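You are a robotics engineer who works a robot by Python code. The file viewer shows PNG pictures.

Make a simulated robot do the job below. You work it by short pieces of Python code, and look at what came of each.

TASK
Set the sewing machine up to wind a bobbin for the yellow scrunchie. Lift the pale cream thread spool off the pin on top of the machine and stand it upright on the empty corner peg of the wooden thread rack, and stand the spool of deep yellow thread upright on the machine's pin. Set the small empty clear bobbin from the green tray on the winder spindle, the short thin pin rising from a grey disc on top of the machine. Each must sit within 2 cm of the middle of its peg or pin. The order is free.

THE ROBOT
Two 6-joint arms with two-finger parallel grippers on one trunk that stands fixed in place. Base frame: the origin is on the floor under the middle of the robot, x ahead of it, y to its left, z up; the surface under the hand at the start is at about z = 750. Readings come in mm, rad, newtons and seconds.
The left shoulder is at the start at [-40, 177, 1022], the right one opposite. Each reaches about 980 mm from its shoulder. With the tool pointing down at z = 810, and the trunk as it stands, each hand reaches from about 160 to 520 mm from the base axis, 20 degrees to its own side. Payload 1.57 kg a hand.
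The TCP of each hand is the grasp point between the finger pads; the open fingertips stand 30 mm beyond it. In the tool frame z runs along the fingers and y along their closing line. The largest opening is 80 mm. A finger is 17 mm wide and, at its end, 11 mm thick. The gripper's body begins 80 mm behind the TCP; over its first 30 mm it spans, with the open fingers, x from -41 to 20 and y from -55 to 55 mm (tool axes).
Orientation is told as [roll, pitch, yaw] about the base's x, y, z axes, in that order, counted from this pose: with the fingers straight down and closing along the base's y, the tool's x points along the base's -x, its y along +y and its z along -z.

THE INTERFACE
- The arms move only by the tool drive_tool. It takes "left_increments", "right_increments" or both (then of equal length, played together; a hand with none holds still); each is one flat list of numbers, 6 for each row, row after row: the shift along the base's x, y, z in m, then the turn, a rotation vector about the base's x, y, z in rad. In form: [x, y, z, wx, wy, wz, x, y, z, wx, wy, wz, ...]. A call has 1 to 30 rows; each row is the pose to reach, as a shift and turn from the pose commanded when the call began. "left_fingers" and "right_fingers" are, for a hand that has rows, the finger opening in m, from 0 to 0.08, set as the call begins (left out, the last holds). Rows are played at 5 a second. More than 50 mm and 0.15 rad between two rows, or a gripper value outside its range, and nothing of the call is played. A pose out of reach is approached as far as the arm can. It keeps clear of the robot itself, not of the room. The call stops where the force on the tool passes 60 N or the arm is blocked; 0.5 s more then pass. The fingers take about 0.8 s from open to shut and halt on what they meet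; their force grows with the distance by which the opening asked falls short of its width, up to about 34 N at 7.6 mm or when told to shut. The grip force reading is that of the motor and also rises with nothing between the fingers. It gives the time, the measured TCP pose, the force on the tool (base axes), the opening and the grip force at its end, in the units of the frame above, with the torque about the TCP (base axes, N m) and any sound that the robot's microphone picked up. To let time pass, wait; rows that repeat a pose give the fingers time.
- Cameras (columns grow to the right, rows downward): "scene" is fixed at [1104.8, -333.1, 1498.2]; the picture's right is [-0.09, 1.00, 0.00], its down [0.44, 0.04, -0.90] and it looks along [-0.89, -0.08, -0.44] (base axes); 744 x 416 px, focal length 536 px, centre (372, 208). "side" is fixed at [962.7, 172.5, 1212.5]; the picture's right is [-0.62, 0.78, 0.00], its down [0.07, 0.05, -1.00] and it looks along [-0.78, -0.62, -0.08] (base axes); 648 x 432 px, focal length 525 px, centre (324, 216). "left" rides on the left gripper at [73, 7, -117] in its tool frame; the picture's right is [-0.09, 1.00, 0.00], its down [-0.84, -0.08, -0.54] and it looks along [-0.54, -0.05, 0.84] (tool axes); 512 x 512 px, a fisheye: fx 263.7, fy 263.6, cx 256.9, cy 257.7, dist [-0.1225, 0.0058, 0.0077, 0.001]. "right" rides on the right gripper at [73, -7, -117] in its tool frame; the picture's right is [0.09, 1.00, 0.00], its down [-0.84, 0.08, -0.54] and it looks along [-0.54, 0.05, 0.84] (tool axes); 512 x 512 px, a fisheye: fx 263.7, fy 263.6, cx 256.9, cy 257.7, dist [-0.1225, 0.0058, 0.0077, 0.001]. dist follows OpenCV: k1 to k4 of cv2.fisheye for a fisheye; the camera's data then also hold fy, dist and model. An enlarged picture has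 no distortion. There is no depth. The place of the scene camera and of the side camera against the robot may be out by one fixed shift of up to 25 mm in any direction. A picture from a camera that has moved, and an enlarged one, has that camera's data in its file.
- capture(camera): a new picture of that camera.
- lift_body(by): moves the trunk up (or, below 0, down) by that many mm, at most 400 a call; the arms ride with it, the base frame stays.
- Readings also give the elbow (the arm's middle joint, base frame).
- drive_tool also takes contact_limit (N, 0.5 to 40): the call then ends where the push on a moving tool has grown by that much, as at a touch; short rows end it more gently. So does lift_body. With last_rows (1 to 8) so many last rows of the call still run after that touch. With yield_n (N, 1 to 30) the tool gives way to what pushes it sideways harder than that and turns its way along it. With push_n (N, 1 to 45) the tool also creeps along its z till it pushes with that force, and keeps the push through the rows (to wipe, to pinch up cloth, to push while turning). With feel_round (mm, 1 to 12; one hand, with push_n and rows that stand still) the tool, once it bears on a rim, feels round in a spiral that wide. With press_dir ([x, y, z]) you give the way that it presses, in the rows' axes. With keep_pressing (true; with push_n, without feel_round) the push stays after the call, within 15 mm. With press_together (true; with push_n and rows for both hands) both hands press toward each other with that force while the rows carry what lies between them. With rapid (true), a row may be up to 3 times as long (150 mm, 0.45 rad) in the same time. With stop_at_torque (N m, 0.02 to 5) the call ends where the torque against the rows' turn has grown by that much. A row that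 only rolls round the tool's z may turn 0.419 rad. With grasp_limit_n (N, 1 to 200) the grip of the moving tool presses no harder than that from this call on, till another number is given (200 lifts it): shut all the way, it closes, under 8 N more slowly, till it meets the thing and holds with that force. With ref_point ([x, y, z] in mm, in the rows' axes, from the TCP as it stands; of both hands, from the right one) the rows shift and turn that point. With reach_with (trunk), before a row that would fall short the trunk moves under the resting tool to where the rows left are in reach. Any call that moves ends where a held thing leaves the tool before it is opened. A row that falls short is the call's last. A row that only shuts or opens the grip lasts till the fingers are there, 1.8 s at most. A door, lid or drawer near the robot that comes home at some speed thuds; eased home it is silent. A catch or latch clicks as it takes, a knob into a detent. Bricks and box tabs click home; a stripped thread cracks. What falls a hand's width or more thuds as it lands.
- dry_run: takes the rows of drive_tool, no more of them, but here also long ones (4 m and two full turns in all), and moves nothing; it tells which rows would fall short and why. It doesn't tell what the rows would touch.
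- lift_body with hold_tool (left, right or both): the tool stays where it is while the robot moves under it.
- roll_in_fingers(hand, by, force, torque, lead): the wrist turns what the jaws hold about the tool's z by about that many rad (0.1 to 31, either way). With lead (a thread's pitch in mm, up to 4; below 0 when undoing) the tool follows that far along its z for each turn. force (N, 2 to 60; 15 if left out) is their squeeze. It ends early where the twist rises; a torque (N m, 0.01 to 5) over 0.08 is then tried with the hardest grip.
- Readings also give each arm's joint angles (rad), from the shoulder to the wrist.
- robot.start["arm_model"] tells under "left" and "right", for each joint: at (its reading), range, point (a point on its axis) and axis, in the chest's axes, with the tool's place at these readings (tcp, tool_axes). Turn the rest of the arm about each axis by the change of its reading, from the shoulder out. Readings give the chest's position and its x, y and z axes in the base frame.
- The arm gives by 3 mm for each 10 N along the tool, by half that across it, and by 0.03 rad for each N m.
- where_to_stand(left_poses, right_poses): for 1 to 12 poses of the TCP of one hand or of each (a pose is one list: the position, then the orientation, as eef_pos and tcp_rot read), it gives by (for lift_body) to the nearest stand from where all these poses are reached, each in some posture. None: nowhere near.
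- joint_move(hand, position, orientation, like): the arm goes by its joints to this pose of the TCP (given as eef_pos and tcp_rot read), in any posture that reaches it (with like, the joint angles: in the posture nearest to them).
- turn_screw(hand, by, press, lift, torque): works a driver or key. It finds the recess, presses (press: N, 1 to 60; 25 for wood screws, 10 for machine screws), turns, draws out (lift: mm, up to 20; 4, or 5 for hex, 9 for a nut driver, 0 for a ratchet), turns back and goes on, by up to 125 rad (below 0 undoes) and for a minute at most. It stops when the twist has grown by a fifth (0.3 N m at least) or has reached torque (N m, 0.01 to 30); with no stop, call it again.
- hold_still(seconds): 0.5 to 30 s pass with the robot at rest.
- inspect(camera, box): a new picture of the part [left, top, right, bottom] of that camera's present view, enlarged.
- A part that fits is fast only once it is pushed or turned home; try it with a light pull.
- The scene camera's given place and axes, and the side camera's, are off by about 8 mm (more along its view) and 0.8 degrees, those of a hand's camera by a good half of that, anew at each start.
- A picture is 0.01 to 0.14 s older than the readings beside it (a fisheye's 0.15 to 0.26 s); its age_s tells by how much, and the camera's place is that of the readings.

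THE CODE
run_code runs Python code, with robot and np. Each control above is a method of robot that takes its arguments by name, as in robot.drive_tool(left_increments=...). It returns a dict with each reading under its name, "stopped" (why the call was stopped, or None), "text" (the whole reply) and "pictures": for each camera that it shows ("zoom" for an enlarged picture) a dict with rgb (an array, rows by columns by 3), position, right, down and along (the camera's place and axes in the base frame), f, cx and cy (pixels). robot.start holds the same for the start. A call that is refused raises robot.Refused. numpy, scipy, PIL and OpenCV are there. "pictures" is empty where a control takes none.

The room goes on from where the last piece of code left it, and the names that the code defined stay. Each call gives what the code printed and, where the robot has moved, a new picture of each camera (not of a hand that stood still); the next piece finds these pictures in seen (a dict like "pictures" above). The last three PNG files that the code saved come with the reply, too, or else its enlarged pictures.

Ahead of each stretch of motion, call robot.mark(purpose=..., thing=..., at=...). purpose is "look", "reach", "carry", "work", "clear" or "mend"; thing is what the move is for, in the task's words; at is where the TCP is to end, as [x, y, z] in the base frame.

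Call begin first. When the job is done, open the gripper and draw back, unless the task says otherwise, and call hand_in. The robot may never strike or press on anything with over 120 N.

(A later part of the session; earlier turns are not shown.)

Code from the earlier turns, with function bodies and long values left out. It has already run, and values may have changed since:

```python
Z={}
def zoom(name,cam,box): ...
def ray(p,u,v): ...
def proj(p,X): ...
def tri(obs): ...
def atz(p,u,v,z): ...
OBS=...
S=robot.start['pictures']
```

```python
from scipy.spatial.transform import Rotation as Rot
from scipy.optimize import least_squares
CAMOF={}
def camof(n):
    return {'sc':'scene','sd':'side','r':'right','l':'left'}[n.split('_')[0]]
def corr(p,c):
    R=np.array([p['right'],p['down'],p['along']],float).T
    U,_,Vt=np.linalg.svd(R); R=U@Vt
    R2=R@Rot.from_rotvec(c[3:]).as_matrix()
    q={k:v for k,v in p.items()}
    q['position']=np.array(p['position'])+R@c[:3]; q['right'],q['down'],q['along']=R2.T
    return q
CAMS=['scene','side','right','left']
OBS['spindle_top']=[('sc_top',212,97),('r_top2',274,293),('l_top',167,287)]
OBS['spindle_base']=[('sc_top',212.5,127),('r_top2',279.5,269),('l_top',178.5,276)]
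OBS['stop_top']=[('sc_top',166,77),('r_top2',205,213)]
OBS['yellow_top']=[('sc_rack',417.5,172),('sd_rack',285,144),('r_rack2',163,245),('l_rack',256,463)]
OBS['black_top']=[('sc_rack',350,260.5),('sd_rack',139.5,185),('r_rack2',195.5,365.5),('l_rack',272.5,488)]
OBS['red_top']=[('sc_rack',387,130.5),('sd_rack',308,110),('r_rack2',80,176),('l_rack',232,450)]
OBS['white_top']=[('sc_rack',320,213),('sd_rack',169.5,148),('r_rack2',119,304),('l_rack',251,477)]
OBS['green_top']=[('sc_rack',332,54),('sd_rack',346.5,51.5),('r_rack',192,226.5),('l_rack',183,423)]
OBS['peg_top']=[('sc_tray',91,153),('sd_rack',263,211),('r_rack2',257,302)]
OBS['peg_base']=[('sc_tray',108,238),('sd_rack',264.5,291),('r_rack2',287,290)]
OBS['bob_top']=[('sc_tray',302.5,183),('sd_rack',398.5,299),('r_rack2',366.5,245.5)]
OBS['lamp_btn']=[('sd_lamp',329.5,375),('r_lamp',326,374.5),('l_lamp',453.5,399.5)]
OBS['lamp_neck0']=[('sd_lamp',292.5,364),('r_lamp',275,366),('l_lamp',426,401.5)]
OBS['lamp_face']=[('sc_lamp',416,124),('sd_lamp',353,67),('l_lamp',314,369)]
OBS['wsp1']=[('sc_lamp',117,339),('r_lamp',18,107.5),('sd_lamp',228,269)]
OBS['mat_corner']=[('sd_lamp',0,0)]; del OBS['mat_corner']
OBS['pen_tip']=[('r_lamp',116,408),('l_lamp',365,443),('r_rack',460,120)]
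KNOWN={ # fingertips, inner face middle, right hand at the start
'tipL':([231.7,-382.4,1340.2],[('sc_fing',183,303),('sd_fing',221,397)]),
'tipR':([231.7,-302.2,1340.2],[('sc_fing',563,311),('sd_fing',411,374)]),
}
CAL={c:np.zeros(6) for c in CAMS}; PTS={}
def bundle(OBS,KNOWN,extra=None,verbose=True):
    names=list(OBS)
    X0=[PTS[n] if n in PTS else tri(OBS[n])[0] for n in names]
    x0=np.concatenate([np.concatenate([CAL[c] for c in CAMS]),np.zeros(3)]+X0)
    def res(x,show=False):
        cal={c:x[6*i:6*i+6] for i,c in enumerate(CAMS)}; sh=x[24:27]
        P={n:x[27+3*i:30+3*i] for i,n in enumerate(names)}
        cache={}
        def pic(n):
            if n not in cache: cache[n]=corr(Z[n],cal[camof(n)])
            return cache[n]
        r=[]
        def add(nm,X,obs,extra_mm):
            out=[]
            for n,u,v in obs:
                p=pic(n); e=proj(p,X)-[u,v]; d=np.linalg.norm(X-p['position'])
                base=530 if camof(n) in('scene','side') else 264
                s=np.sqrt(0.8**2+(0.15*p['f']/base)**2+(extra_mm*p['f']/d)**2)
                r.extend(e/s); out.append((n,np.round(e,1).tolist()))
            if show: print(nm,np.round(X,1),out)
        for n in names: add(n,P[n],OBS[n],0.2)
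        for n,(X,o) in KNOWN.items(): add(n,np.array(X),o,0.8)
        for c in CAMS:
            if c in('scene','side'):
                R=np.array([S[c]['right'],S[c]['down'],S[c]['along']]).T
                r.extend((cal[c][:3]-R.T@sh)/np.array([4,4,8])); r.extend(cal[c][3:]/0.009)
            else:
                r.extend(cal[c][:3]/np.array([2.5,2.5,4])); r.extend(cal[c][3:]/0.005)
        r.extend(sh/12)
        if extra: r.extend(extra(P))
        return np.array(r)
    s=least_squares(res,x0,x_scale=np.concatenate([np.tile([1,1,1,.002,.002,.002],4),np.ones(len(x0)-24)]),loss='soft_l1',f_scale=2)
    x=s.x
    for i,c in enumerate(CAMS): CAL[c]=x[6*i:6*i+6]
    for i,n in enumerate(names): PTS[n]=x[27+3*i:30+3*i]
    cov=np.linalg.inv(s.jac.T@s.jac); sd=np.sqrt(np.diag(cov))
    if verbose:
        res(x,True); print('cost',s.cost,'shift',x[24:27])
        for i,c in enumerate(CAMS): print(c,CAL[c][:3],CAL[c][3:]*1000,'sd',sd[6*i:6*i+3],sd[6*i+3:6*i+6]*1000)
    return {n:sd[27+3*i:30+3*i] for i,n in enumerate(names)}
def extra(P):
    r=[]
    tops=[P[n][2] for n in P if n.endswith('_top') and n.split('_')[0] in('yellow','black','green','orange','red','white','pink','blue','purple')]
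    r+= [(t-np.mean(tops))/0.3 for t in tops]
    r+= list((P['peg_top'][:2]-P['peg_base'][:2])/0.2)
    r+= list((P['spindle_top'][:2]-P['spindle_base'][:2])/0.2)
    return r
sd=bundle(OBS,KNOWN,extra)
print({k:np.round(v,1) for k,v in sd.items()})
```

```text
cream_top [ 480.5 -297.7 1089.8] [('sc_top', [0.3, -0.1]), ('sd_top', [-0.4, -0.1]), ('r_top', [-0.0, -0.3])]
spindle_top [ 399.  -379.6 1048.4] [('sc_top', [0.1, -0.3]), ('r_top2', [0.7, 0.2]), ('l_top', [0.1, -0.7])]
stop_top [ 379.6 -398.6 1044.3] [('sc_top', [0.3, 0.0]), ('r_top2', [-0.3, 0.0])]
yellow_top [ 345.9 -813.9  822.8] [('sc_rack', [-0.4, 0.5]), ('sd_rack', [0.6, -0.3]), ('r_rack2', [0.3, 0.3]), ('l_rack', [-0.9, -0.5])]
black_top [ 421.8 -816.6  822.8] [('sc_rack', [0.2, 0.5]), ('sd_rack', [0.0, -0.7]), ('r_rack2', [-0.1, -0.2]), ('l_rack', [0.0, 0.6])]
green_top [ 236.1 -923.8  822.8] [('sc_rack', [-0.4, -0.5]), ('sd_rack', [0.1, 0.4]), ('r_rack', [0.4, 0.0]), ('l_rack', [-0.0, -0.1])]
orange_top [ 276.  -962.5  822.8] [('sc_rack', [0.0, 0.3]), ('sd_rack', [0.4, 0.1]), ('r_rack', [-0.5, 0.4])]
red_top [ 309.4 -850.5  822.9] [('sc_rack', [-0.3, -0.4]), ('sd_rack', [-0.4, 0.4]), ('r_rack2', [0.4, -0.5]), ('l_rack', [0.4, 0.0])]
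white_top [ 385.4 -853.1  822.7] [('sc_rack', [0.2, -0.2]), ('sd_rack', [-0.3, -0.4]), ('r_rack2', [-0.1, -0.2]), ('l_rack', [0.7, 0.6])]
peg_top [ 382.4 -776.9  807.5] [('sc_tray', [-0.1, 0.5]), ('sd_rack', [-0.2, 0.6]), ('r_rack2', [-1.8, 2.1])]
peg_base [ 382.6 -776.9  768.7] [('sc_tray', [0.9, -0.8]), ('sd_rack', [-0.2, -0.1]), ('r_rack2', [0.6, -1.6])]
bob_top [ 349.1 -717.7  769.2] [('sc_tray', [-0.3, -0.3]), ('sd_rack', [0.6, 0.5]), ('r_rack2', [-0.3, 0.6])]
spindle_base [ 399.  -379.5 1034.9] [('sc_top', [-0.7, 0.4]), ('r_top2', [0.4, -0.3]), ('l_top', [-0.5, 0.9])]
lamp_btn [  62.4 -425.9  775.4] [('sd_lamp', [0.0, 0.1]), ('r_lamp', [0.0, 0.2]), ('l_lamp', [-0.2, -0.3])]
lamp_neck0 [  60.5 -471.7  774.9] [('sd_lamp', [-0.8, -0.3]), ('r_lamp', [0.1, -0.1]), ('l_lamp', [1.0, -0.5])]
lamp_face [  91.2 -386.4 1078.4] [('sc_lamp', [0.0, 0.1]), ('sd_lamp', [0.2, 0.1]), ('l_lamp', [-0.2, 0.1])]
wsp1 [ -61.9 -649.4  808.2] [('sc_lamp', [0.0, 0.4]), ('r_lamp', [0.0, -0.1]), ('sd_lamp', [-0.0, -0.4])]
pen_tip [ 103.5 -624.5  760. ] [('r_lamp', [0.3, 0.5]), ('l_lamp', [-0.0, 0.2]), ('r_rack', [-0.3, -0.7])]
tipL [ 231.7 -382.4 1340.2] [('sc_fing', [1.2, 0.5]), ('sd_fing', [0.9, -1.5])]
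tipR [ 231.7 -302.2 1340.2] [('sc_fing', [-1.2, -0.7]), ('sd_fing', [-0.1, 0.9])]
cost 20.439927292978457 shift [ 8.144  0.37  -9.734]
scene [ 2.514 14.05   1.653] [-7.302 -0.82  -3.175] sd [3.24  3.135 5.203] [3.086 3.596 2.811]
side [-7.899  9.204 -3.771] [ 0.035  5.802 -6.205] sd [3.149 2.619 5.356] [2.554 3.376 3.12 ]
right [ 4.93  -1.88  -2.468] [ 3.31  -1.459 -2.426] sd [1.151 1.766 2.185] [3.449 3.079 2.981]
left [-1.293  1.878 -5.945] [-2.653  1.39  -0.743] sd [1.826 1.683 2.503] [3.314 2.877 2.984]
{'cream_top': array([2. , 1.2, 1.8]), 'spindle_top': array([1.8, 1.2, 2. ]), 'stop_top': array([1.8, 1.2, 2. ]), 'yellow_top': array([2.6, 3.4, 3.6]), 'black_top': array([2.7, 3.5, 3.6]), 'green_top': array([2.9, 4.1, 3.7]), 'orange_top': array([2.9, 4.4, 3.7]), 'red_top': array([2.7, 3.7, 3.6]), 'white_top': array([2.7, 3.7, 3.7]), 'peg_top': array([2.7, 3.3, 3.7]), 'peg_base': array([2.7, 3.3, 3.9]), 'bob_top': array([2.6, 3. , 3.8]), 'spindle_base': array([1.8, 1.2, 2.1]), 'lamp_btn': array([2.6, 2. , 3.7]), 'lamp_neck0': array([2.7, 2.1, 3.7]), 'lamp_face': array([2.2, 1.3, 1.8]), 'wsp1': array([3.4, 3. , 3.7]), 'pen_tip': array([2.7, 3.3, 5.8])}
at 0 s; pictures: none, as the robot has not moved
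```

```python
def C(n): return corr(Z[n],CAL[camof(n)])
neck={'sc_lamp':[(302,400),(302,300),(303,230),(310,170),(323,125),(342,90),(360,76),(378,77),(392,82)],
'sd_lamp':[(292.5,364),(293,280),(295,200),(300,140),(309,98),(322,65),(334,46),(343,41)],
'r_lamp':[(275,366),(250,338),(225,303),(208,272),(204,245),(211,212),(226,197),(248,200),(275,213),(303,228)],
'l_lamp':[(426,401.5),(330,370),(255,340),(222,315),(205,298),(225,299),(248,305)]}
def dpoly(pt,poly):
    poly=np.array(poly,float);a=poly[:-1];b=poly[1:];t=np.clip(((pt-a)*(b-a)).sum(1)/((b-a)**2).sum(1),0,1)
    return np.min(np.linalg.norm(a+(b-a)*t[:,None]-pt,axis=1))
NECK=[]
for u,v in neck['r_lamp']:
    o,d=ray(C('r_lamp'),u,v); best=min(((sum(dpoly(proj(C(n),o+d*t),neck[n])**2 for n in('sc_lamp','sd_lamp','l_lamp')),t) for t in np.arange(300,760,2.)))
    NECK.append(o+d*best[1]); print(np.round(NECK[-1]),round(best[0]))
NECK=np.array(NECK)
# head radius
print('head r',28/C('sc_lamp')['f']*np.linalg.norm(PTS['lamp_face']-C('sc_lamp')['position']))
# arm widths from the side picture
p=C('sd_arm'); el=np.array([-20.1,-160.4,1363.3]); sh=np.array([-39.8,-177.8,1021.3])
print(proj(p,el),proj(p,sh),'mm/px',np.dot(sh-p['position'],p['along'])/p['f'])
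p=C('sc_arm');print(proj(p,el),proj(p,sh),'mm/px',np.dot(sh-p['position'],p['along'])/p['f'])
print('rod low',tri([(C('sc_arm'),304,195),(C('sd_arm'),428,215)]))
def Rtool(yaw,tilt):
    # tilt: fingers lean forward (along yaw direction) by tilt
    return Rot.from_euler('z',yaw)*Rot.from_euler('y',-tilt)
R0=np.diag([-1.,1,-1])
def ik(tcp,Rw,chest=np.array([-69.6,-1.2,1024.7]),pitch=0.1126):
    Rc=Rot.from_euler('y',pitch).as_matrix(); sh=chest+Rc@np.array([30,-176.6,0])
    z=Rw.as_matrix()@R0[:,2]; W=np.array(tcp)-220*z; w=Rc.T@(W-sh)
    az=np.arctan2(w[1],w[0]); r=np.hypot(w[0],w[1])-100; h=w[2]; D=np.hypot(r,h)
    a,b=343.2,316.8
    if D>a+b: return None
    al=np.arccos((a*a+D*D-b*b)/(2*a*D)); q2=np.arctan2(r,h)-al
    er,eh=a*np.sin(q2),a*np.cos(q2); q4=np.arctan2(r-er,h-eh)
    u=np.array([np.cos(az),np.sin(az),0]); up=np.array([0,0,1.])
    E=sh+Rc@(u*er+up*eh); F=sh+Rc@(u*r+up*h)
    return dict(az=az,q2=q2,q4=q4,sh=sh,E=E,F=F,W=W,side=Rc@np.array([u[1],-u[0],0]),u=Rc@u)
print(ik([231.7,-342.3,1370.2],Rtool(0,0)))
def segd(P,a,b):
    t=np.clip(((P-a)@(b-a))/((b-a)@(b-a)),0,1); return np.linalg.norm(a+np.outer(t,b-a)-P,axis=1)
HEAD=np.array([NECK[-1]+(PTS['lamp_face']-NECK[-1])*t for t in np.linspace(0.25,1,5)])
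def clear(tcp,Rw,**k):
    s=ik(tcp,Rw,**k)
    if s is None: return None
    out=[]
    for a,b in((s['sh'],s['E']),(s['E'],s['F'])):
        out.append(min(segd(HEAD,a,b).min()-19,segd(NECK,a,b).min()-5))
    return np.round([np.degrees(s['az']),s['q2'],s['q4'],s['q4']-s['q2']]+out,2)
for nm,g in [('peg',[382,-777,805]),('yel',[346,-814,805]),('bob',[349,-718,765])]:
    for yaw in(-46,-60,-90,-15):
      for t in(0,15,25,35,45):
        Rw=Rtool(np.radians(yaw),np.radians(t)); z=Rw.apply([0,0,-1])
        print(nm,yaw,t,clear(np.array(g)-z*(20 if nm!='bob' else 25),Rw))
```

```text
[  69. -461.  836.] 226
[  60. -472.  877.] 0
[  57. -471.  956.] 2
[  55. -466. 1012.] 1
[  52. -459. 1046.] 3
[  47. -447. 1074.] 0
[  47. -436. 1091.] 1
[  48. -425. 1096.] 3
[  51. -413. 1096.] 90
[  54. -401. 1095.] 413
head r 19.315543839673172
[459.883 123.493] [442.099 384.271] mm/px 1.3505504569931557
[371.912  14.184] [328.809 267.468] mm/px 1.4219762530331688
rod low (array([  65.852, -200.946, 1203.597]), [52.6, 52.6])
{'az': np.float64(-0.6742048510231023), 'q2': np.float64(-0.07693045718418301), 'q4': np.float64(0.6427185029716936), 'sh': array([ -39.79 , -177.8  , 1021.329]), 'E': array([ -21.816, -161.334, 1363.662]), 'F': array([ 154.074, -279.872, 1598.978]), 'W': array([ 231.7, -342.3, 1590.2]), 'side': array([-0.62 , -0.781,  0.07 ]), 'u': array([ 0.776, -0.624, -0.088])}
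peg -46 0 [-55.2    1.19   1.75   0.57  11.01  77.9 ]
peg -46 15 [-55.97   0.97   2.01   1.05  58.92 109.89]
peg -46 25 [-56.45   0.89   2.16   1.26  75.48 115.36]
peg -46 35 [-56.88   0.85   2.29   1.44  83.41 108.22]
peg -46 45 [-57.22   0.85   2.42   1.57  83.35  95.29]
peg -60 0 [-55.2    1.19   1.75   0.57  11.01  77.9 ]
peg -60 15 [-54.68   0.97   2.01   1.05  61.47 111.67]
peg -60 25 [-54.22   0.89   2.15   1.27  79.46 117.71]
peg -60 35 [-53.67   0.84   2.29   1.44  88.86 111.3 ]
peg -60 45 [-53.06   0.84   2.42   1.58  90.28  99.31]
peg -90 0 [-55.2    1.19   1.75   0.57  11.01  77.9 ]
peg -90 15 [-52.15   1.     1.97   0.97  57.72 108.84]
peg -90 25 [-49.91   0.93   2.09   1.16  75.46 120.69]
peg -90 35 [-47.61   0.9    2.2    1.3   85.42 123.23]
peg -90 45 [-45.34   0.9    2.31   1.41  88.8  121.55]
peg -15 0 [-55.2    1.19   1.75   0.57  11.01  77.9 ]
peg -15 15 [-58.47   1.02   1.97   0.95  44.52  98.87]
peg -15 25 [-60.69   0.97   2.09   1.13  54.34 105.12]
peg -15 35 [-62.83   0.95   2.21   1.26  56.87 102.44]
peg -15 45 [-64.78   0.96   2.32   1.36  52.9   95.5 ]
yel -46 0 [-59.1    1.26   1.69   0.43 -12.99  71.61]
yel -46 15 [-60.2    1.01   1.98   0.97  43.58  98.17]
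yel -46 25 [-60.92   0.93   2.13   1.2   61.55 108.33]
yel -46 35 [-61.59   0.89   2.26   1.37  70.37 105.11]
yel -46 45 [-62.17   0.89   2.4    1.51  70.75  95.17]
yel -60 0 [-59.1    1.26   1.69   0.43 -12.99  71.61]
yel -60 15 [-58.94   1.01   1.99   0.98  46.88 100.69]
yel -60 25 [-58.74   0.92   2.13   1.21  66.56 111.49]
yel -60 35 [-58.47   0.88   2.27   1.39  76.74 107.86]
yel -60 45 [-58.12   0.87   2.4    1.53  78.55  96.88]
yel -90 0 [-59.1    1.26   1.69   0.43 -12.99  71.61]
yel -90 15 [-56.39   1.03   1.95   0.91  43.97  98.21]
yel -90 25 [-54.37   0.96   2.08   1.12  63.79 112.  ]
yel -90 35 [-52.28   0.92   2.19   1.27  74.82 114.27]
yel -90 45 [-50.21   0.91   2.31   1.39  78.37 110.94]
yel -15 0 [-59.1    1.26   1.69   0.43 -12.99  71.61]
yel -15 15 [-62.56   1.08   1.93   0.85  26.7   86.5 ]
yel -15 25 [-64.89   1.02   2.05   1.03  37.84  93.78]
yel -15 35 [-67.12   1.     2.16   1.16  42.35  95.77]
yel -15 45 [-69.14   1.01   2.27   1.26  40.27  90.21]
bob -46 0 [-54.34   1.     2.08   1.08  55.1  105.96]
bob -46 15 [-55.12   0.86   2.27   1.41  83.48 110.44]
bob -46 25 [-55.61   0.82   2.4    1.58  92.63  98.59]
bob -46 35 [-56.05   0.81   2.53   1.72  94.12  81.65]
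bob -46 45 [-56.4    0.84   2.67   1.83  87.46  65.19]
bob -60 0 [-54.34   1.     2.08   1.08  55.1  105.96]
bob -60 15 [-53.66   0.86   2.27   1.41  85.9  112.12]
bob -60 25 [-53.06   0.81   2.4    1.59  96.7  101.53]
bob -60 35 [-52.36   0.8    2.53   1.73  99.86  86.21]
bob -60 45 [-51.57   0.83   2.66   1.84  95.19  71.91]
bob -90 0 [-54.34   1.     2.08   1.08  55.1  105.96]
bob -90 15 [-50.82   0.88   2.23   1.35  84.63 117.15]
bob -90 25 [-48.22   0.84   2.33   1.49  95.84 115.49]
bob -90 35 [-45.51   0.84   2.44   1.6  100.56 111.87]
bob -90 45 [-42.84   0.86   2.54   1.68  99.66 109.76]
bob -15 0 [-54.34   1.     2.08   1.08  55.1  105.96]
bob -15 15 [-57.97   0.9    2.24   1.34  72.03 108.63]
bob -15 25 [-60.47   0.88   2.34   1.47  75.01 100.71]
bob -15 35 [-62.91   0.88   2.45   1.57  71.75  89.72]
bob -15 45 [-65.15   0.92   2.56   1.64  61.87  79.23]
at 0 s; pictures: none, as the robot has not moved
```

```python
from scipy.spatial.transform import Slerp
CMD={'p':np.array(robot.start['right_eef_pos'],float),'R':Rot.from_euler('xyz',robot.start['right_tcp_rot'])}
def rounded(pts,rad):
    pts=[np.array(p,float) for p in pts]; out=[pts[0]]
    if np.isscalar(rad): rad=[rad]*(len(pts)-2)
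    for i in range(1,len(pts)-1):
        a,b,c=pts[i-1:i+2]; la,lc=np.linalg.norm(a-b),np.linalg.norm(c-b)
        ra=min(rad[i-1],la*(1 if i==1 else .5)); rc=min(rad[i-1],lc*(1 if i==len(pts)-2 else .5))
        p0=b+(a-b)*ra/la; p2=b+(c-b)*rc/lc
        for t in np.linspace(0,1,21): out.append((1-t)**2*p0+2*t*(1-t)*b+t*t*p2)
    out.append(pts[-1]); return np.array(out)
def plan(wps,R=None,v=40,acc=12,rad=60,rspan=(0,1),w=0.12,start=None):
    p0,Ra=(CMD['p'],CMD['R']) if start is None else start
    R=Ra if R is None else R
    P=rounded([p0]+list(wps),rad); s=np.r_[0,np.cumsum(np.linalg.norm(np.diff(P,axis=0),axis=1))]; L=s[-1]
    rv=(R*Ra.inv()).as_rotvec()
    for n in range(1,200):
        k=np.arange(n)+0.5; vel=np.minimum(v,np.minimum(acc*k,acc*(n-k)))
        if vel.sum()<L: continue
        f=np.cumsum(vel)/vel.sum(); g=np.clip((f-rspan[0])/(rspan[1]-rspan[0]),0,1)
        if np.max(np.diff(np.r_[0,g]))*np.linalg.norm(rv)<=w: break
    pos=np.array([np.interp(f*L,s,P[:,i]) for i in range(3)]).T
    rows=np.c_[(pos-p0)/1000,np.outer(g,rv)]
    return rows,pos,[Rot.from_rotvec(x*rv)*Ra for x in g]
LAST={}
def show(r):
    print('t',r['time'],'stopped',r['stopped'],'pos',r['right_eef_pos'],'rot',r['right_tcp_rot'],'F',r['right_ft_force'],'T',r['right_wrist_torque'],'w',r['right_width'],'g',r['right_grasp_force'])
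    print('   cmd',np.round(CMD['p'],1),np.round(CMD['R'].as_euler('xyz'),3),'q',r['right_joint angles'],'el',r['right_elbow'],'chest',r.get('chest position'))
    for l in r['text'].split('\n'):
        if not l.startswith(('left_','right_','time','chest','trunk')): print('   >',l)
def drive(rows,pos,Rs,**kw):
    r=robot.drive_tool(right_increments=[float(x) for x in np.ravel(rows)],**kw)
    LAST['r']=r
    if r['stopped'] or 'push_n' in kw or 'yield_n' in kw:
        CMD['p']=np.array(r['right_eef_pos'],float); CMD['R']=Rot.from_euler('xyz',r['right_tcp_rot'])
    else:
        CMD['p']=pos[-1].copy(); CMD['R']=Rs[-1]
    show(r); return r
def go(wps,R=None,fingers=None,kw={},**k):
    rows,pos,Rs=plan(wps,R,**k)
    kw=dict(kw)
    if fingers is not None: kw['right_fingers']=fingers/1000
    return drive(rows,pos,Rs,**kw)
def dry(poses):
    rows=[np.r_[(np.array(p)-CMD['p'])/1000,(R*CMD['R'].inv()).as_rotvec()] for p,R in poses]
    print(robot.dry_run(right_increments=[float(x) for x in np.ravel(rows)])['text'])
RS=Rtool(np.radians(-50),np.radians(32)); ZS=RS.apply([0,0,-1])
FW=np.array([np.cos(np.radians(-50)),np.sin(np.radians(-50)),0]); LT=np.array([-FW[1],FW[0],0]); UP=np.array([0,0,1.])
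def gs(top): return np.array(top)-25*UP-18*ZS
gc=gs(PTS['cream_top']); gp=gs([*PTS['peg_top'][:2],823]); gy=gs(PTS['yellow_top'])
print(gc,gp,gy,ZS)
for g in(gp,gy,gy-60*ZS,gy+60*UP): print(clear(g,RS))
dry([(gc-70*ZS,RS),(gc,RS),(gc+70*UP,RS),([440,-600,1130],RS),(gp+80*UP,RS),(gp,RS),(gp-60*ZS,RS),(gy-60*ZS,RS),(gy,RS),(gy+70*UP,RS)])
rows,pos,Rs=plan([gc-170*ZS,gc-70*ZS],RS,rspan=(0,0.9)); print(len(rows)); dry(list(zip(pos,Rs)))
```

```text
[ 474.392 -290.412 1080.051] [ 376.306 -769.549  813.265] [ 339.803 -806.592  813.056] [ 0.341 -0.406 -0.848]
[-55.8    0.88   2.26   1.39  79.57 109.63]
[-60.5    0.91   2.24   1.33  66.37 105.61]
[-61.55   0.75   2.22   1.47 102.92 116.38]
[-61.05   0.8    2.12   1.32  90.9  122.06]
every row is in reach
13
every row is in reach
at 0 s; pictures: scene, side
```

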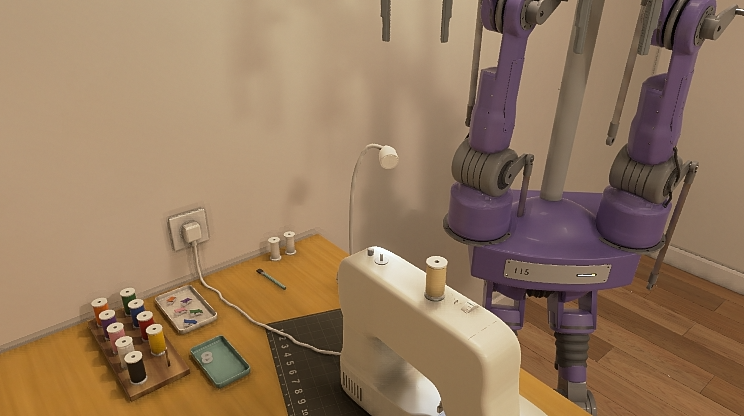

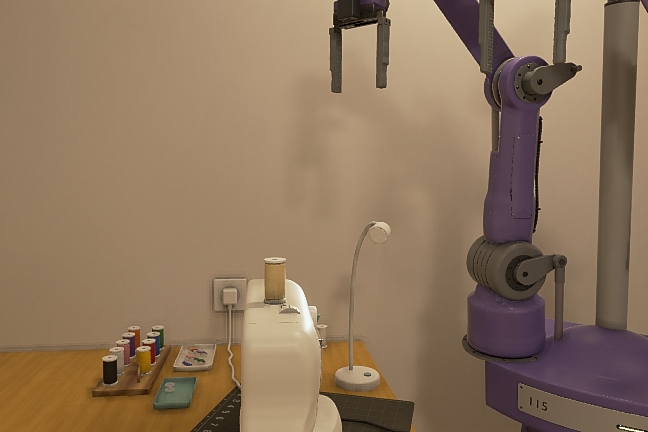

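```python
robot.mark(purpose='reach',thing='pale cream thread spool',at=[float(x) for x in gc])
r=go([gc-170*ZS,gc-70*ZS],RS,fingers=46,rspan=(0,0.9))
print(r['pictures'].keys())
```

```text
t 3.0 stopped None pos [449.1, -262.7, 1137.3] rot [0.008, -0.559, -0.878] F [0.5, -0.6, 0.9] T [0.0, 0.01, 0.04] w 45.9 g 0.0
   cmd [ 450.5 -262.  1139.4] [-0.    -0.559 -0.873] q [-0.009, -0.119, 0.0, 1.552, -0.469, 1.122, 1.018] el [-41.4, -175.6, 1364.8] chest [-69.5, -1.2, 1024.7]
   > right joints allow a turn about the tool's z of: [1.92, -4.014]
dict_keys([])
at 3 s; pictures: scene, right, side
```

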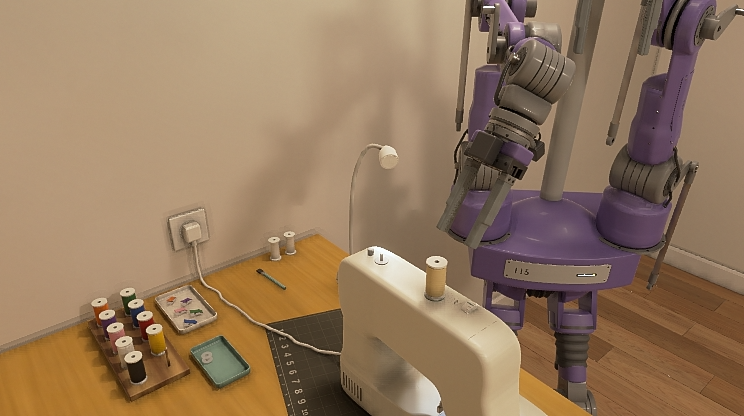

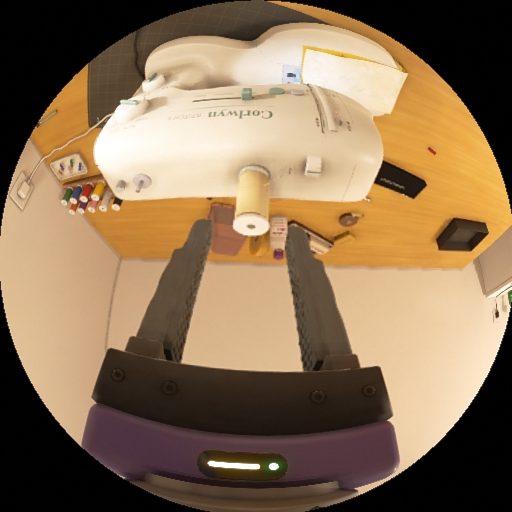

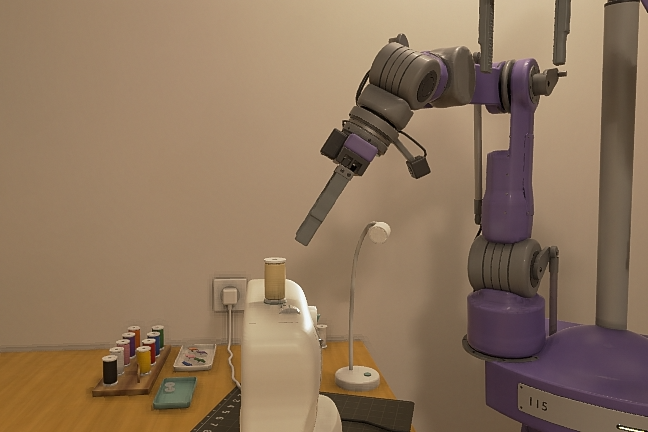

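```python
print({k:v for k,v in seen['right'].items() if k!='rgb'})
print('rod end',tri([(corr(seen['scene'],CAL['scene']),458,130),(corr(seen['side'],CAL['side']),477,222)]))
zoom('r_a1','right',[195,150,315,270])
zoom('r_a2','right',[105,160,165,210])
zoom('r_a3','right',[50,150,130,225])
```

```text
{'position': array([ 363.6, -171.8, 1198.6]), 'right': array([ 0.714,  0.699, -0.042]), 'down': array([ 0.326, -0.279,  0.903]), 'along': array([ 0.62 , -0.659, -0.427]), 'f': 263.7, 'cx': 256.9, 'cy': 257.7, 'fy': 263.6, 'dist': array([-0.122,  0.006,  0.008,  0.001]), 'model': 'fisheye', 'age_s': 0.195}
rod end (array([ -53.355, -242.711, 1103.358]), [0.5, 0.5])
r_a1 (512, 512, 3) {'position': array([ 363.6, -171.8, 1198.6]), 'right': array([ 0.714,  0.699, -0.042]), 'down': array([ 0.326, -0.279,  0.903]), 'along': array([ 0.62 , -0.659, -0.427]), 'f': 1008.0, 'cx': 264.4, 'cy': 462.1, 'age_s': 0.195}
r_a2 (512, 512, 3) {'position': array([ 363.6, -171.8, 1198.6]), 'right': array([ 0.714,  0.699, -0.042]), 'down': array([ 0.326, -0.279,  0.903]), 'along': array([ 0.62 , -0.659, -0.427]), 'f': 1356.1, 'cx': 1021.5, 'cy': 717.0, 'age_s': 0.195}
r_a3 (512, 512, 3) {'position': array([ 363.6, -171.8, 1198.6]), 'right': array([ 0.714,  0.699, -0.042]), 'down': array([ 0.326, -0.279,  0.903]), 'along': array([ 0.62 , -0.659, -0.427]), 'f': 635.8, 'cx': 858.8, 'cy': 524.2, 'age_s': 0.195}
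at 3 s; pictures: r_a1.png, r_a2.png, r_a3.png
```

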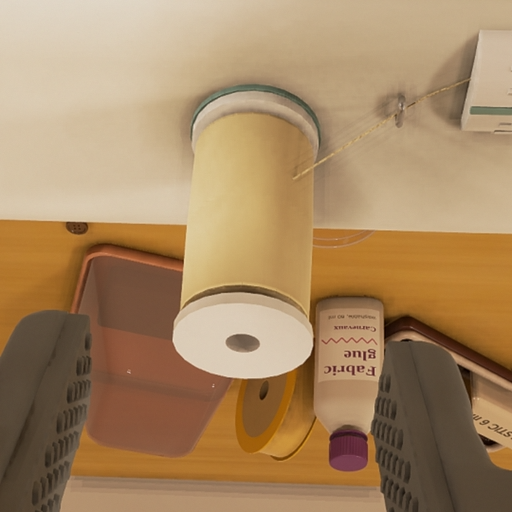

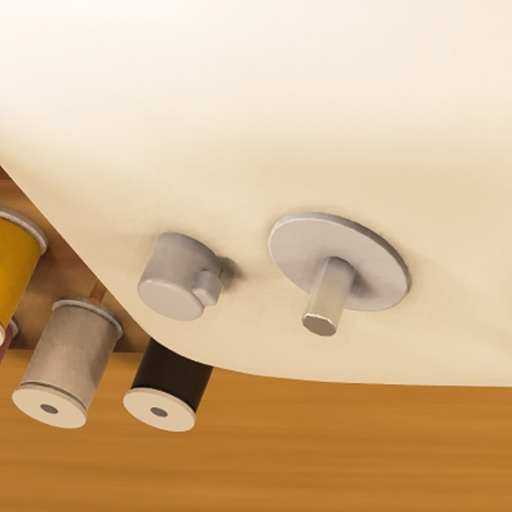

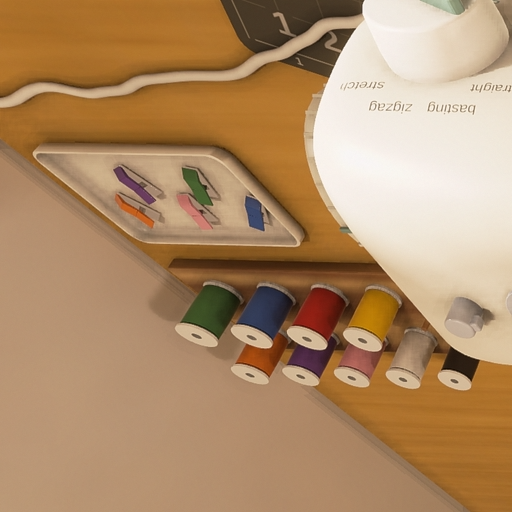

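```python
zoom('sc_a1','scene',[400,190,520,310])
zoom('sd_a1','side',[245,190,365,310])
zoom('sd_a2','side',[290,20,600,290])
```

```text
sc_a1 (416, 744, 3) {'position': array([1104.8, -333.1, 1498.2]), 'right': array([-0.09 ,  0.996,  0.   ]), 'down': array([ 0.441,  0.04 , -0.897]), 'along': array([-0.893, -0.08 , -0.443]), 'f': 1856.4, 'cx': 66.9, 'cy': 62.4, 'age_s': 0.055}
sd_a1 (432, 648, 3) {'position': array([ 962.7,  172.5, 1212.5]), 'right': array([-0.623,  0.782,  0.   ]), 'down': array([ 0.066,  0.053, -0.996]), 'along': array([-0.779, -0.621, -0.084]), 'f': 1889.4, 'cx': 392.4, 'cy': 93.6, 'age_s': 0.046}
sd_a2 (432, 648, 3) {'position': array([ 962.7,  172.5, 1212.5]), 'right': array([-0.623,  0.782,  0.   ]), 'down': array([ 0.066,  0.053, -0.996]), 'along': array([-0.779, -0.621, -0.084]), 'f': 839.7, 'cx': 130.4, 'cy': 313.6, 'age_s': 0.046}
at 3 s; pictures: sc_a1.png, sd_a1.png, sd_a2.png
```

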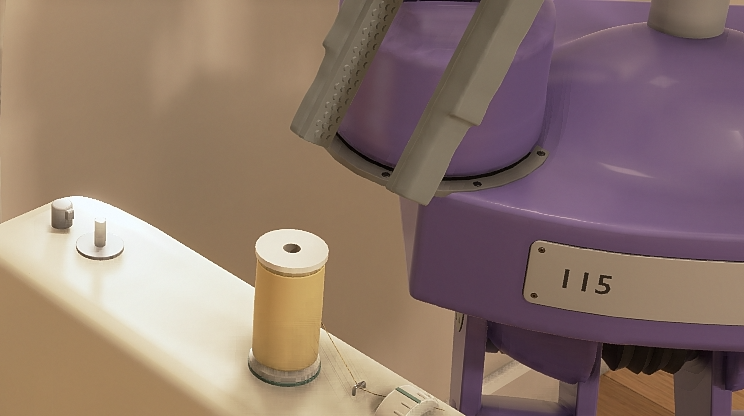

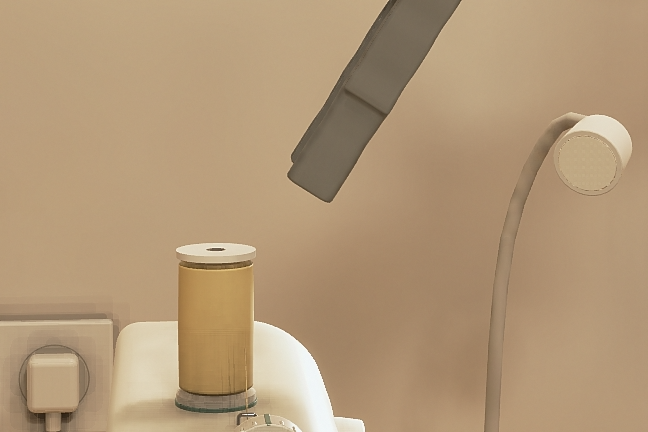

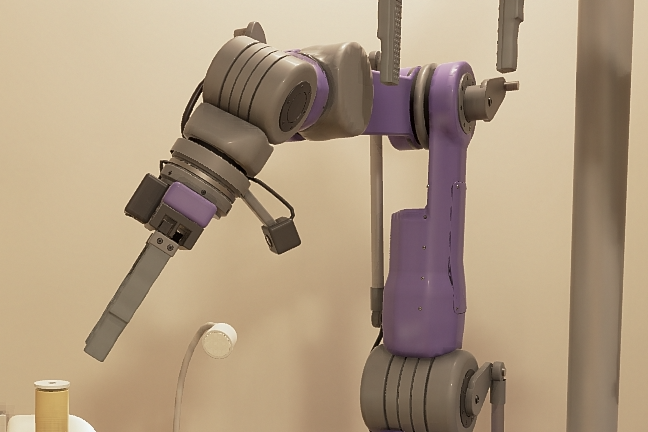

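```python
def toolpt(r,v):
    R=Rot.from_euler('xyz',r['right_tcp_rot']).as_matrix()@R0
    return np.array(r['right_eef_pos'])+R@np.array(v,float)
ra=LAST['r']
print('cam check',toolpt(ra,[73,-7,-117]),toolpt(robot.start,[73,-7,-117]))
OBS['cream_top']+=[('r_a1',242,343),('sc_a1',291.5,248),('sd_a1',216,249.5)]
OBS['spindle_top']+=[('r_a2',319,325)]
OBS['spindle_base']+=[('r_a2',339,264)]
OBS['stop_top']+=[('r_a2',169,299)]
OBS['white_top']+=[('r_a2',49,409),('r_a3',403.5,379.5)]
OBS['black_top']+=[('r_a2',159,412),('r_a3',455,380.5)]
OBS['yellow_top']+=[('r_a3',362,340.5)]
OBS['red_top']+=[('r_a3',306.5,338.5)]
OBS['green_top']+=[('r_a3',196.5,336)]
OBS['orange_top']+=[('r_a3',250.5,375)]
KNOWN['f0L']=(toolpt(robot.start,[7.5,-40.1,29.5]),[('r_fing',136,108)])
KNOWN['f0R']=(toolpt(robot.start,[7.5,40.1,29.5]),[('r_fing',386,130)])
KNOWN['f1L']=(toolpt(ra,[7.5,-23,29.5]),[('r_a1',89,315)])
KNOWN['f1R']=(toolpt(ra,[7.5,23,29.5]),[('r_a1',387,342)])
KNOWN['f1o']=(toolpt(ra,[0,33.5,29.5]),[('sd_a1',309,190)])
sd=bundle(OBS,KNOWN,extra)
print({k:np.round(v,1) for k,v in sd.items()})
```

```text
cam check [ 363.856 -172.427 1197.726] [ 158.824 -349.256 1487.28 ]
cream_top [ 481.7 -297.7 1087.4] [('sc_top', [-0.7, -0.3]), ('sd_top', [0.3, -0.2]), ('r_top', [-1.0, -1.6]), ('r_a1', [2.6, -0.2]), ('sc_a1', [-0.4, -0.4]), ('sd_a1', [0.2, -0.3])]
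spindle_top [ 400.3 -379.2 1045.9] [('sc_top', [0.5, -0.1]), ('r_top2', [0.2, 0.3]), ('l_top', [0.2, -0.6]), ('r_a2', [-0.3, 0.0])]
stop_top [ 381.1 -398.2 1041.3] [('sc_top', [0.9, 1.5]), ('r_top2', [-0.4, 0.6]), ('r_a2', [-0.9, 0.4])]
yellow_top [ 345.8 -815.1  817.4] [('sc_rack', [-0.4, 0.5]), ('sd_rack', [0.7, -0.1]), ('r_rack2', [0.3, -0.1]), ('l_rack', [-0.9, -0.6]), ('r_a3', [0.5, 0.2])]
black_top [ 422.2 -818.   817.4] [('sc_rack', [0.3, 0.6]), ('sd_rack', [0.1, -0.6]), ('r_rack2', [-0.1, -0.5]), ('l_rack', [0.0, 0.5]), ('r_a2', [0.4, -0.1]), ('r_a3', [-0.4, 0.6])]
green_top [ 235.5 -924.9  817.4] [('sc_rack', [-0.5, -0.5]), ('sd_rack', [0.1, 0.6]), ('r_rack', [0.6, 0.1]), ('l_rack', [-0.0, -0.1]), ('r_a3', [-0.4, 0.3])]
orange_top [ 275.5 -963.9  817.4] [('sc_rack', [-0.0, 0.2]), ('sd_rack', [0.5, 0.1]), ('r_rack', [-0.2, 0.6]), ('r_a3', [-0.2, 0.4])]
red_top [ 309.  -851.6  817.5] [('sc_rack', [-0.2, -0.4]), ('sd_rack', [-0.2, 0.6]), ('r_rack2', [0.4, -0.9]), ('l_rack', [0.4, -0.1]), ('r_a3', [0.2, 0.7])]
white_top [ 385.5 -854.6  817.4] [('sc_rack', [0.2, -0.2]), ('sd_rack', [-0.2, -0.4]), ('r_rack2', [-0.2, -0.5]), ('l_rack', [0.7, 0.5]), ('r_a2', [0.6, -0.2]), ('r_a3', [-0.4, 0.2])]
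peg_top [ 382.7 -777.8  802.3] [('sc_tray', [0.2, 0.5]), ('sd_rack', [-0.2, 0.5]), ('r_rack2', [-1.7, 1.9])]
peg_base [ 382.9 -777.8  763.2] [('sc_tray', [0.8, -0.7]), ('sd_rack', [-0.3, -0.1]), ('r_rack2', [0.6, -1.8])]
bob_top [ 349.4 -718.1  764. ] [('sc_tray', [-0.3, -0.4]), ('sd_rack', [0.4, 0.5]), ('r_rack2', [-0.1, 0.5])]
spindle_base [ 400.3 -379.2 1032.5] [('sc_top', [-0.4, 0.2]), ('r_top2', [-0.2, -0.1]), ('l_top', [-0.5, 1.2]), ('r_a2', [0.2, -0.4])]
lamp_btn [  62.1 -423.9  771.5] [('sd_lamp', [-0.3, 0.0]), ('r_lamp', [0.2, 0.1]), ('l_lamp', [-0.1, -0.3])]
lamp_neck0 [  60.1 -470.   770.9] [('sd_lamp', [-1.1, -0.4]), ('r_lamp', [0.2, -0.2]), ('l_lamp', [1.1, -0.6])]
lamp_face [  91.  -385.2 1076.3] [('sc_lamp', [0.1, 0.2]), ('sd_lamp', [0.1, 0.0]), ('l_lamp', [-0.2, 0.1])]
wsp1 [ -63.2 -648.1  804. ] [('sc_lamp', [-0.2, 0.3]), ('r_lamp', [0.2, -0.1]), ('sd_lamp', [-0.1, -0.4])]
pen_tip [ 102.9 -623.7  755.3] [('r_lamp', [0.3, 0.5]), ('l_lamp', [-0.0, 0.2]), ('r_rack', [-0.3, -0.7])]
tipL [ 231.7 -382.4 1340.2] [('sc_fing', [3.4, -1.9]), ('sd_fing', [2.1, -3.0])]
tipR [ 231.7 -302.2 1340.2] [('sc_fing', [-1.6, -1.7]), ('sd_fing', [0.1, 0.2])]
f0L [ 224.2 -382.4 1340.7] [('r_fing', [-0.3, 3.0])]
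f0R [ 224.1 -302.2 1340.7] [('r_fing', [-1.1, 1.6])]
f1L [ 437.6 -284.5 1108.2] [('r_a1', [4.6, -2.2])]
f1R [ 472.8 -254.9 1108.5] [('r_a1', [-7.1, -5.5])]
f1o [ 485.  -253.1 1112.5] [('sd_a1', [-5.2, 3.1])]
cost 34.73547847131542 shift [ 12.528  -1.438 -10.147]
scene [-1.974 16.154 -3.928] [-7.543  4.333 -5.381] sd [2.354 1.806 1.914] [2.078 2.43  1.047]
side [-10.27   10.251 -10.086] [-1.11   8.392 -9.03 ] sd [1.804 1.467 2.006] [1.808 1.884 1.365]
right [ 5.174 -1.952 -1.631] [ 3.086 -0.988  0.999] sd [0.478 0.481 0.934] [1.361 1.357 1.81 ]
left [-0.304  2.673 -5.988] [-2.861  2.887  2.659] sd [1.147 1.433 2.362] [2.651 1.867 2.383]
{'cream_top': array([0.6, 0.5, 0.6]), 'spindle_top': array([0.5, 0.5, 0.7]), 'stop_top': array([0.5, 0.5, 0.8]), 'yellow_top': array([0.9, 1.5, 1.9]), 'black_top': array([0.7, 1.6, 1.9]), 'green_top': array([1.3, 1.8, 1.9]), 'orange_top': array([1.3, 2. , 1.9]), 'red_top': array([1.1, 1.6, 1.9]), 'white_top': array([0.9, 1.7, 1.9]), 'peg_top': array([0.9, 1.4, 1.9]), 'peg_base': array([0.9, 1.4, 2. ]), 'bob_top': array([0.9, 1.2, 2. ]), 'spindle_base': array([0.5, 0.5, 0.8]), 'lamp_btn': array([1.4, 0.9, 1.9]), 'lamp_neck0': array([1.5, 0.9, 2. ]), 'lamp_face': array([1.5, 0.8, 1. ]), 'wsp1': array([2.1, 1.3, 2.3]), 'pen_tip': array([1.5, 2.2, 4.8])}
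at 3 s; pictures: none, as the robot has not moved
```

```python
def intool(r,X,h='right'):
    R=Rot.from_euler('xyz',r[h+'_tcp_rot']).as_matrix()@R0
    return R.T@(np.array(X)-r[h+'_eef_pos'])
def axes_intool(r,p,h='right'):
    R=Rot.from_euler('xyz',r[h+'_tcp_rot']).as_matrix()@R0
    return np.round(R.T@np.array([p['right'],p['down'],p['along']]).T,4).T.tolist()
print(intool(robot.start,S['right']['position']),axes_intool(robot.start,S['right']))
print(intool(robot.start,S['left']['position'],'left'),axes_intool(robot.start,S['left'],'left'))
print(intool(ra,seen['right']['position']),axes_intool(ra,seen['right']))
c=robot.capture(camera='right'); print(c['text']); print(c.keys())
print({k:v for k,v in c['pictures']['right'].items() if k!='rgb'})
print('spool top in tool',intool(ra,PTS['cream_top']))
# direct lateral check: mid-plane of the fingers in the zoom
p=C('r_a1')
for u,v in [(89,315),(387,342),(91,365),(379,392),(85,420),(374,440),(242,343)]:
    o,d=ray(p,u,v); o=intool(ra,o); d=intool(ra,np.array(ra['right_eef_pos'])+d)
    print((u,v),'at x=7.5',o+d*(7.5-o[0])/d[0],'at x=0',o+d*(0-o[0])/d[0])
```

```text
[  73.522   -6.941 -114.82 ] [[0.0921, 0.9957, -0.0012], [-0.8361, 0.0767, -0.5432], [-0.5408, 0.051, 0.8395]]
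[  73.482    7.4   -117.774] [[-0.091, 0.9958, -0.0], [-0.838, -0.0766, -0.5403], [-0.5381, -0.0491, 0.8415]]
[  73.084   -6.788 -118.082] [[0.0916, 0.9959, 0.0001], [-0.8372, 0.0771, -0.5414], [-0.5391, 0.0496, 0.8409]]
taken
dict_keys(['stopped', 'text', 'taken', 'pictures'])
{'position': array([ 363.6, -171.8, 1198.6]), 'right': array([ 0.714,  0.699, -0.042]), 'down': array([ 0.326, -0.279,  0.903]), 'along': array([ 0.62 , -0.659, -0.427]), 'f': 263.7, 'cx': 256.9, 'cy': 257.7, 'fy': 263.6, 'dist': array([-0.122,  0.006,  0.008,  0.001]), 'model': 'fisheye', 'age_s': 0.195}
spool top in tool [-14.059   2.184  67.645]
(89, 315) at x=7.5 [  7.5   -23.58   28.526] at x=0 [  0.    -25.955  44.596]
(387, 342) at x=7.5 [ 7.5   23.967 27.674] at x=0 [ 0.    26.792 43.651]
(91, 365) at x=7.5 [  7.5   -20.833  11.72 ] at x=0 [  0.    -22.907  25.951]
(379, 392) at x=7.5 [ 7.5   21.026 10.544] at x=0 [ 0.    23.53  24.647]
(85, 420) at x=7.5 [  7.5   -19.37   -3.818] at x=0 [  0.    -21.284   8.714]
(374, 440) at x=7.5 [ 7.5   19.03  -3.163] at x=0 [ 0.    21.316  9.44 ]
(242, 343) at x=7.5 [ 7.5    0.813 22.989] at x=0 [ 0.     1.106 38.453]
at 3 s; pictures: none, as the robot has not moved
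```

```python
MT=RS.as_matrix()@R0
tgt=CMD['p']+MT@np.array([-0.8,1.5,70.8])
print(tgt)
r=go([tgt],v=25,acc=10); rb=r
zoom('r_b1','right',[185,215,325,355])
zoom('sd_b1','side',[240,230,340,320])
zoom('sc_b1','scene',[400,230,490,320])
print(intool(rb,Z['r_b1']['position']),intool(rb,PTS['cream_top']))
```

```text
[ 476.25  -290.292 1079.796]
t 4.5 stopped None pos [476.9, -291.9, 1077.7] rot [0.008, -0.559, -0.878] F [-0.2, 0.4, 0.0] T [-0.01, 0.02, -0.05] w 45.9 g 0.0
   cmd [ 476.2 -290.3 1079.8] [-0.    -0.559 -0.873] q [0.065, -0.005, 0.0, 1.735, -0.435, 1.089, 0.942] el [-4.1, -176.2, 1361.0] chest [-69.5, -1.2, 1024.7]
   > right joints allow a turn about the tool's z of: [1.92, -3.84]
r_b1 (512, 512, 3) {'position': array([ 389.8, -200.7, 1139.7]), 'right': array([ 0.712,  0.701, -0.042]), 'down': array([ 0.326, -0.277,  0.904]), 'along': array([ 0.621, -0.657, -0.426]), 'f': 869.9, 'cx': 263.4, 'cy': 151.3, 'age_s': 0.198}
sd_b1 (432, 648, 3) {'position': array([ 962.7,  172.5, 1212.5]), 'right': array([-0.623,  0.782,  0.   ]), 'down': array([ 0.066,  0.053, -0.996]), 'along': array([-0.779, -0.621, -0.084]), 'f': 2519.2, 'cx': 487.2, 'cy': -67.2, 'age_s': 0.082}
sc_b1 (416, 744, 3) {'position': array([1104.8, -333.1, 1498.2]), 'right': array([-0.09 ,  0.996,  0.   ]), 'down': array([ 0.441,  0.04 , -0.897]), 'along': array([-0.893, -0.08 , -0.443]), 'f': 2475.2, 'cx': 34.6, 'cy': -101.7, 'age_s': 0.092}
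[  73.775   -7.817 -119.348] [-11.566   0.018  -4.235]
at 5 s; pictures: scene, right, side, r_b1.png, sd_b1.png, sc_b1.png
```

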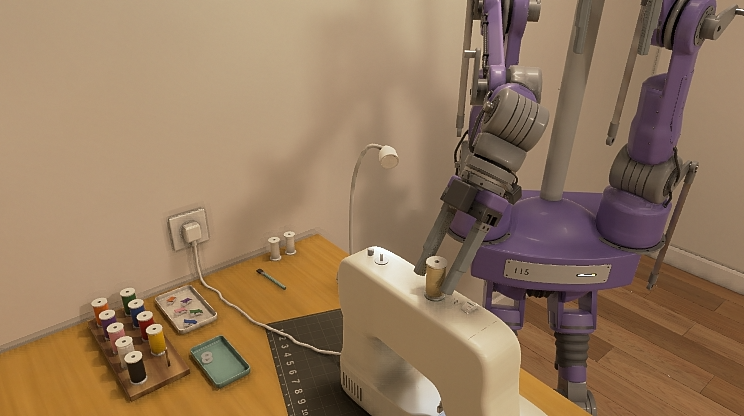

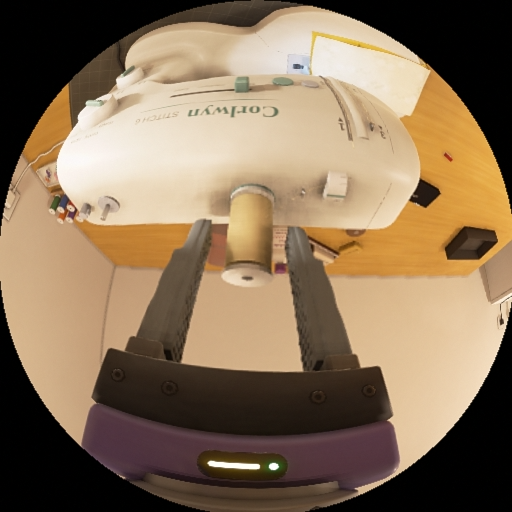

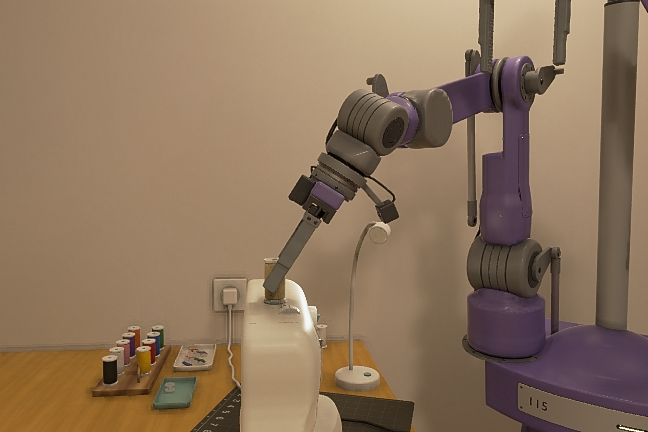

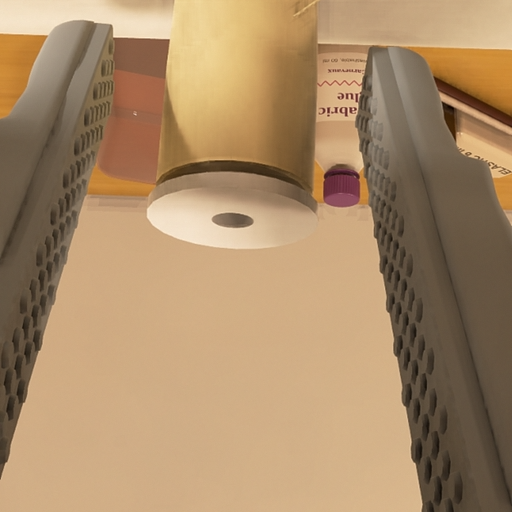

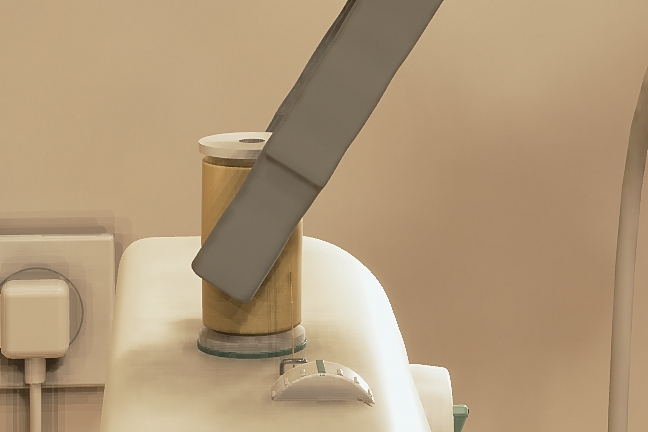

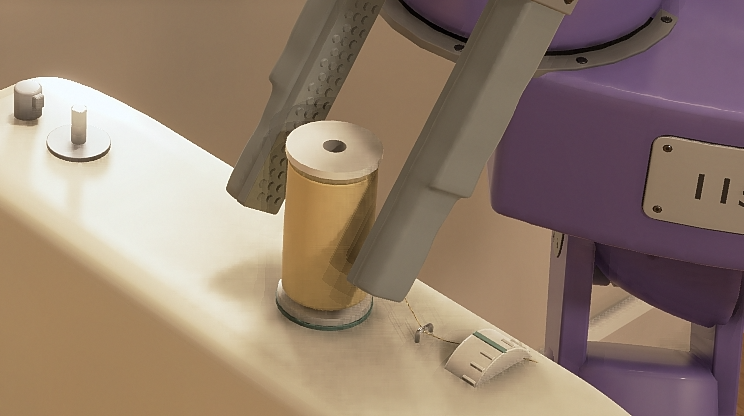

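```python
def still(n=1,**kw):
    return drive(np.zeros((n,6)),[CMD['p']],[CMD['R']],**kw)
r=still(1,right_fingers=0.0,grasp_limit_n=20); rc=r
zoom('r_c1','right',[195,170,315,300])
zoom('sd_c1','side',[240,240,320,320])
print(intool(rc,Z['r_c1']['position']))
```

```text
t 5.7 stopped None pos [476.4, -291.4, 1078.6] rot [0.008, -0.559, -0.878] F [0.7, -0.4, 0.8] T [0.0, -0.02, -0.01] w 27.9 g 18.1
   cmd [ 476.2 -290.3 1079.8] [-0.    -0.559 -0.873] q [0.063, -0.005, 0.0, 1.733, -0.436, 1.091, 0.946] el [-4.1, -176.2, 1361.0] chest [-69.6, -1.2, 1024.7]
   > right joints allow a turn about the tool's z of: [1.92, -3.84]
r_c1 (512, 512, 3) {'position': array([ 391.3, -200.6, 1139.4]), 'right': array([ 0.714,  0.699, -0.042]), 'down': array([ 0.326, -0.279,  0.904]), 'along': array([ 0.62 , -0.659, -0.426]), 'f': 971.4, 'cx': 263.8, 'cy': 350.2, 'age_s': 0.192}
sd_c1 (432, 648, 3) {'position': array([ 962.7,  172.5, 1212.5]), 'right': array([-0.623,  0.782,  0.   ]), 'down': array([ 0.066,  0.053, -0.996]), 'along': array([-0.779, -0.621, -0.084]), 'f': 2834.1, 'cx': 561.6, 'cy': -129.6, 'age_s': 0.077}
[  73.067   -6.549 -117.48 ]
at 6 s; pictures: scene, right, side, r_c1.png, sd_c1.png
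```

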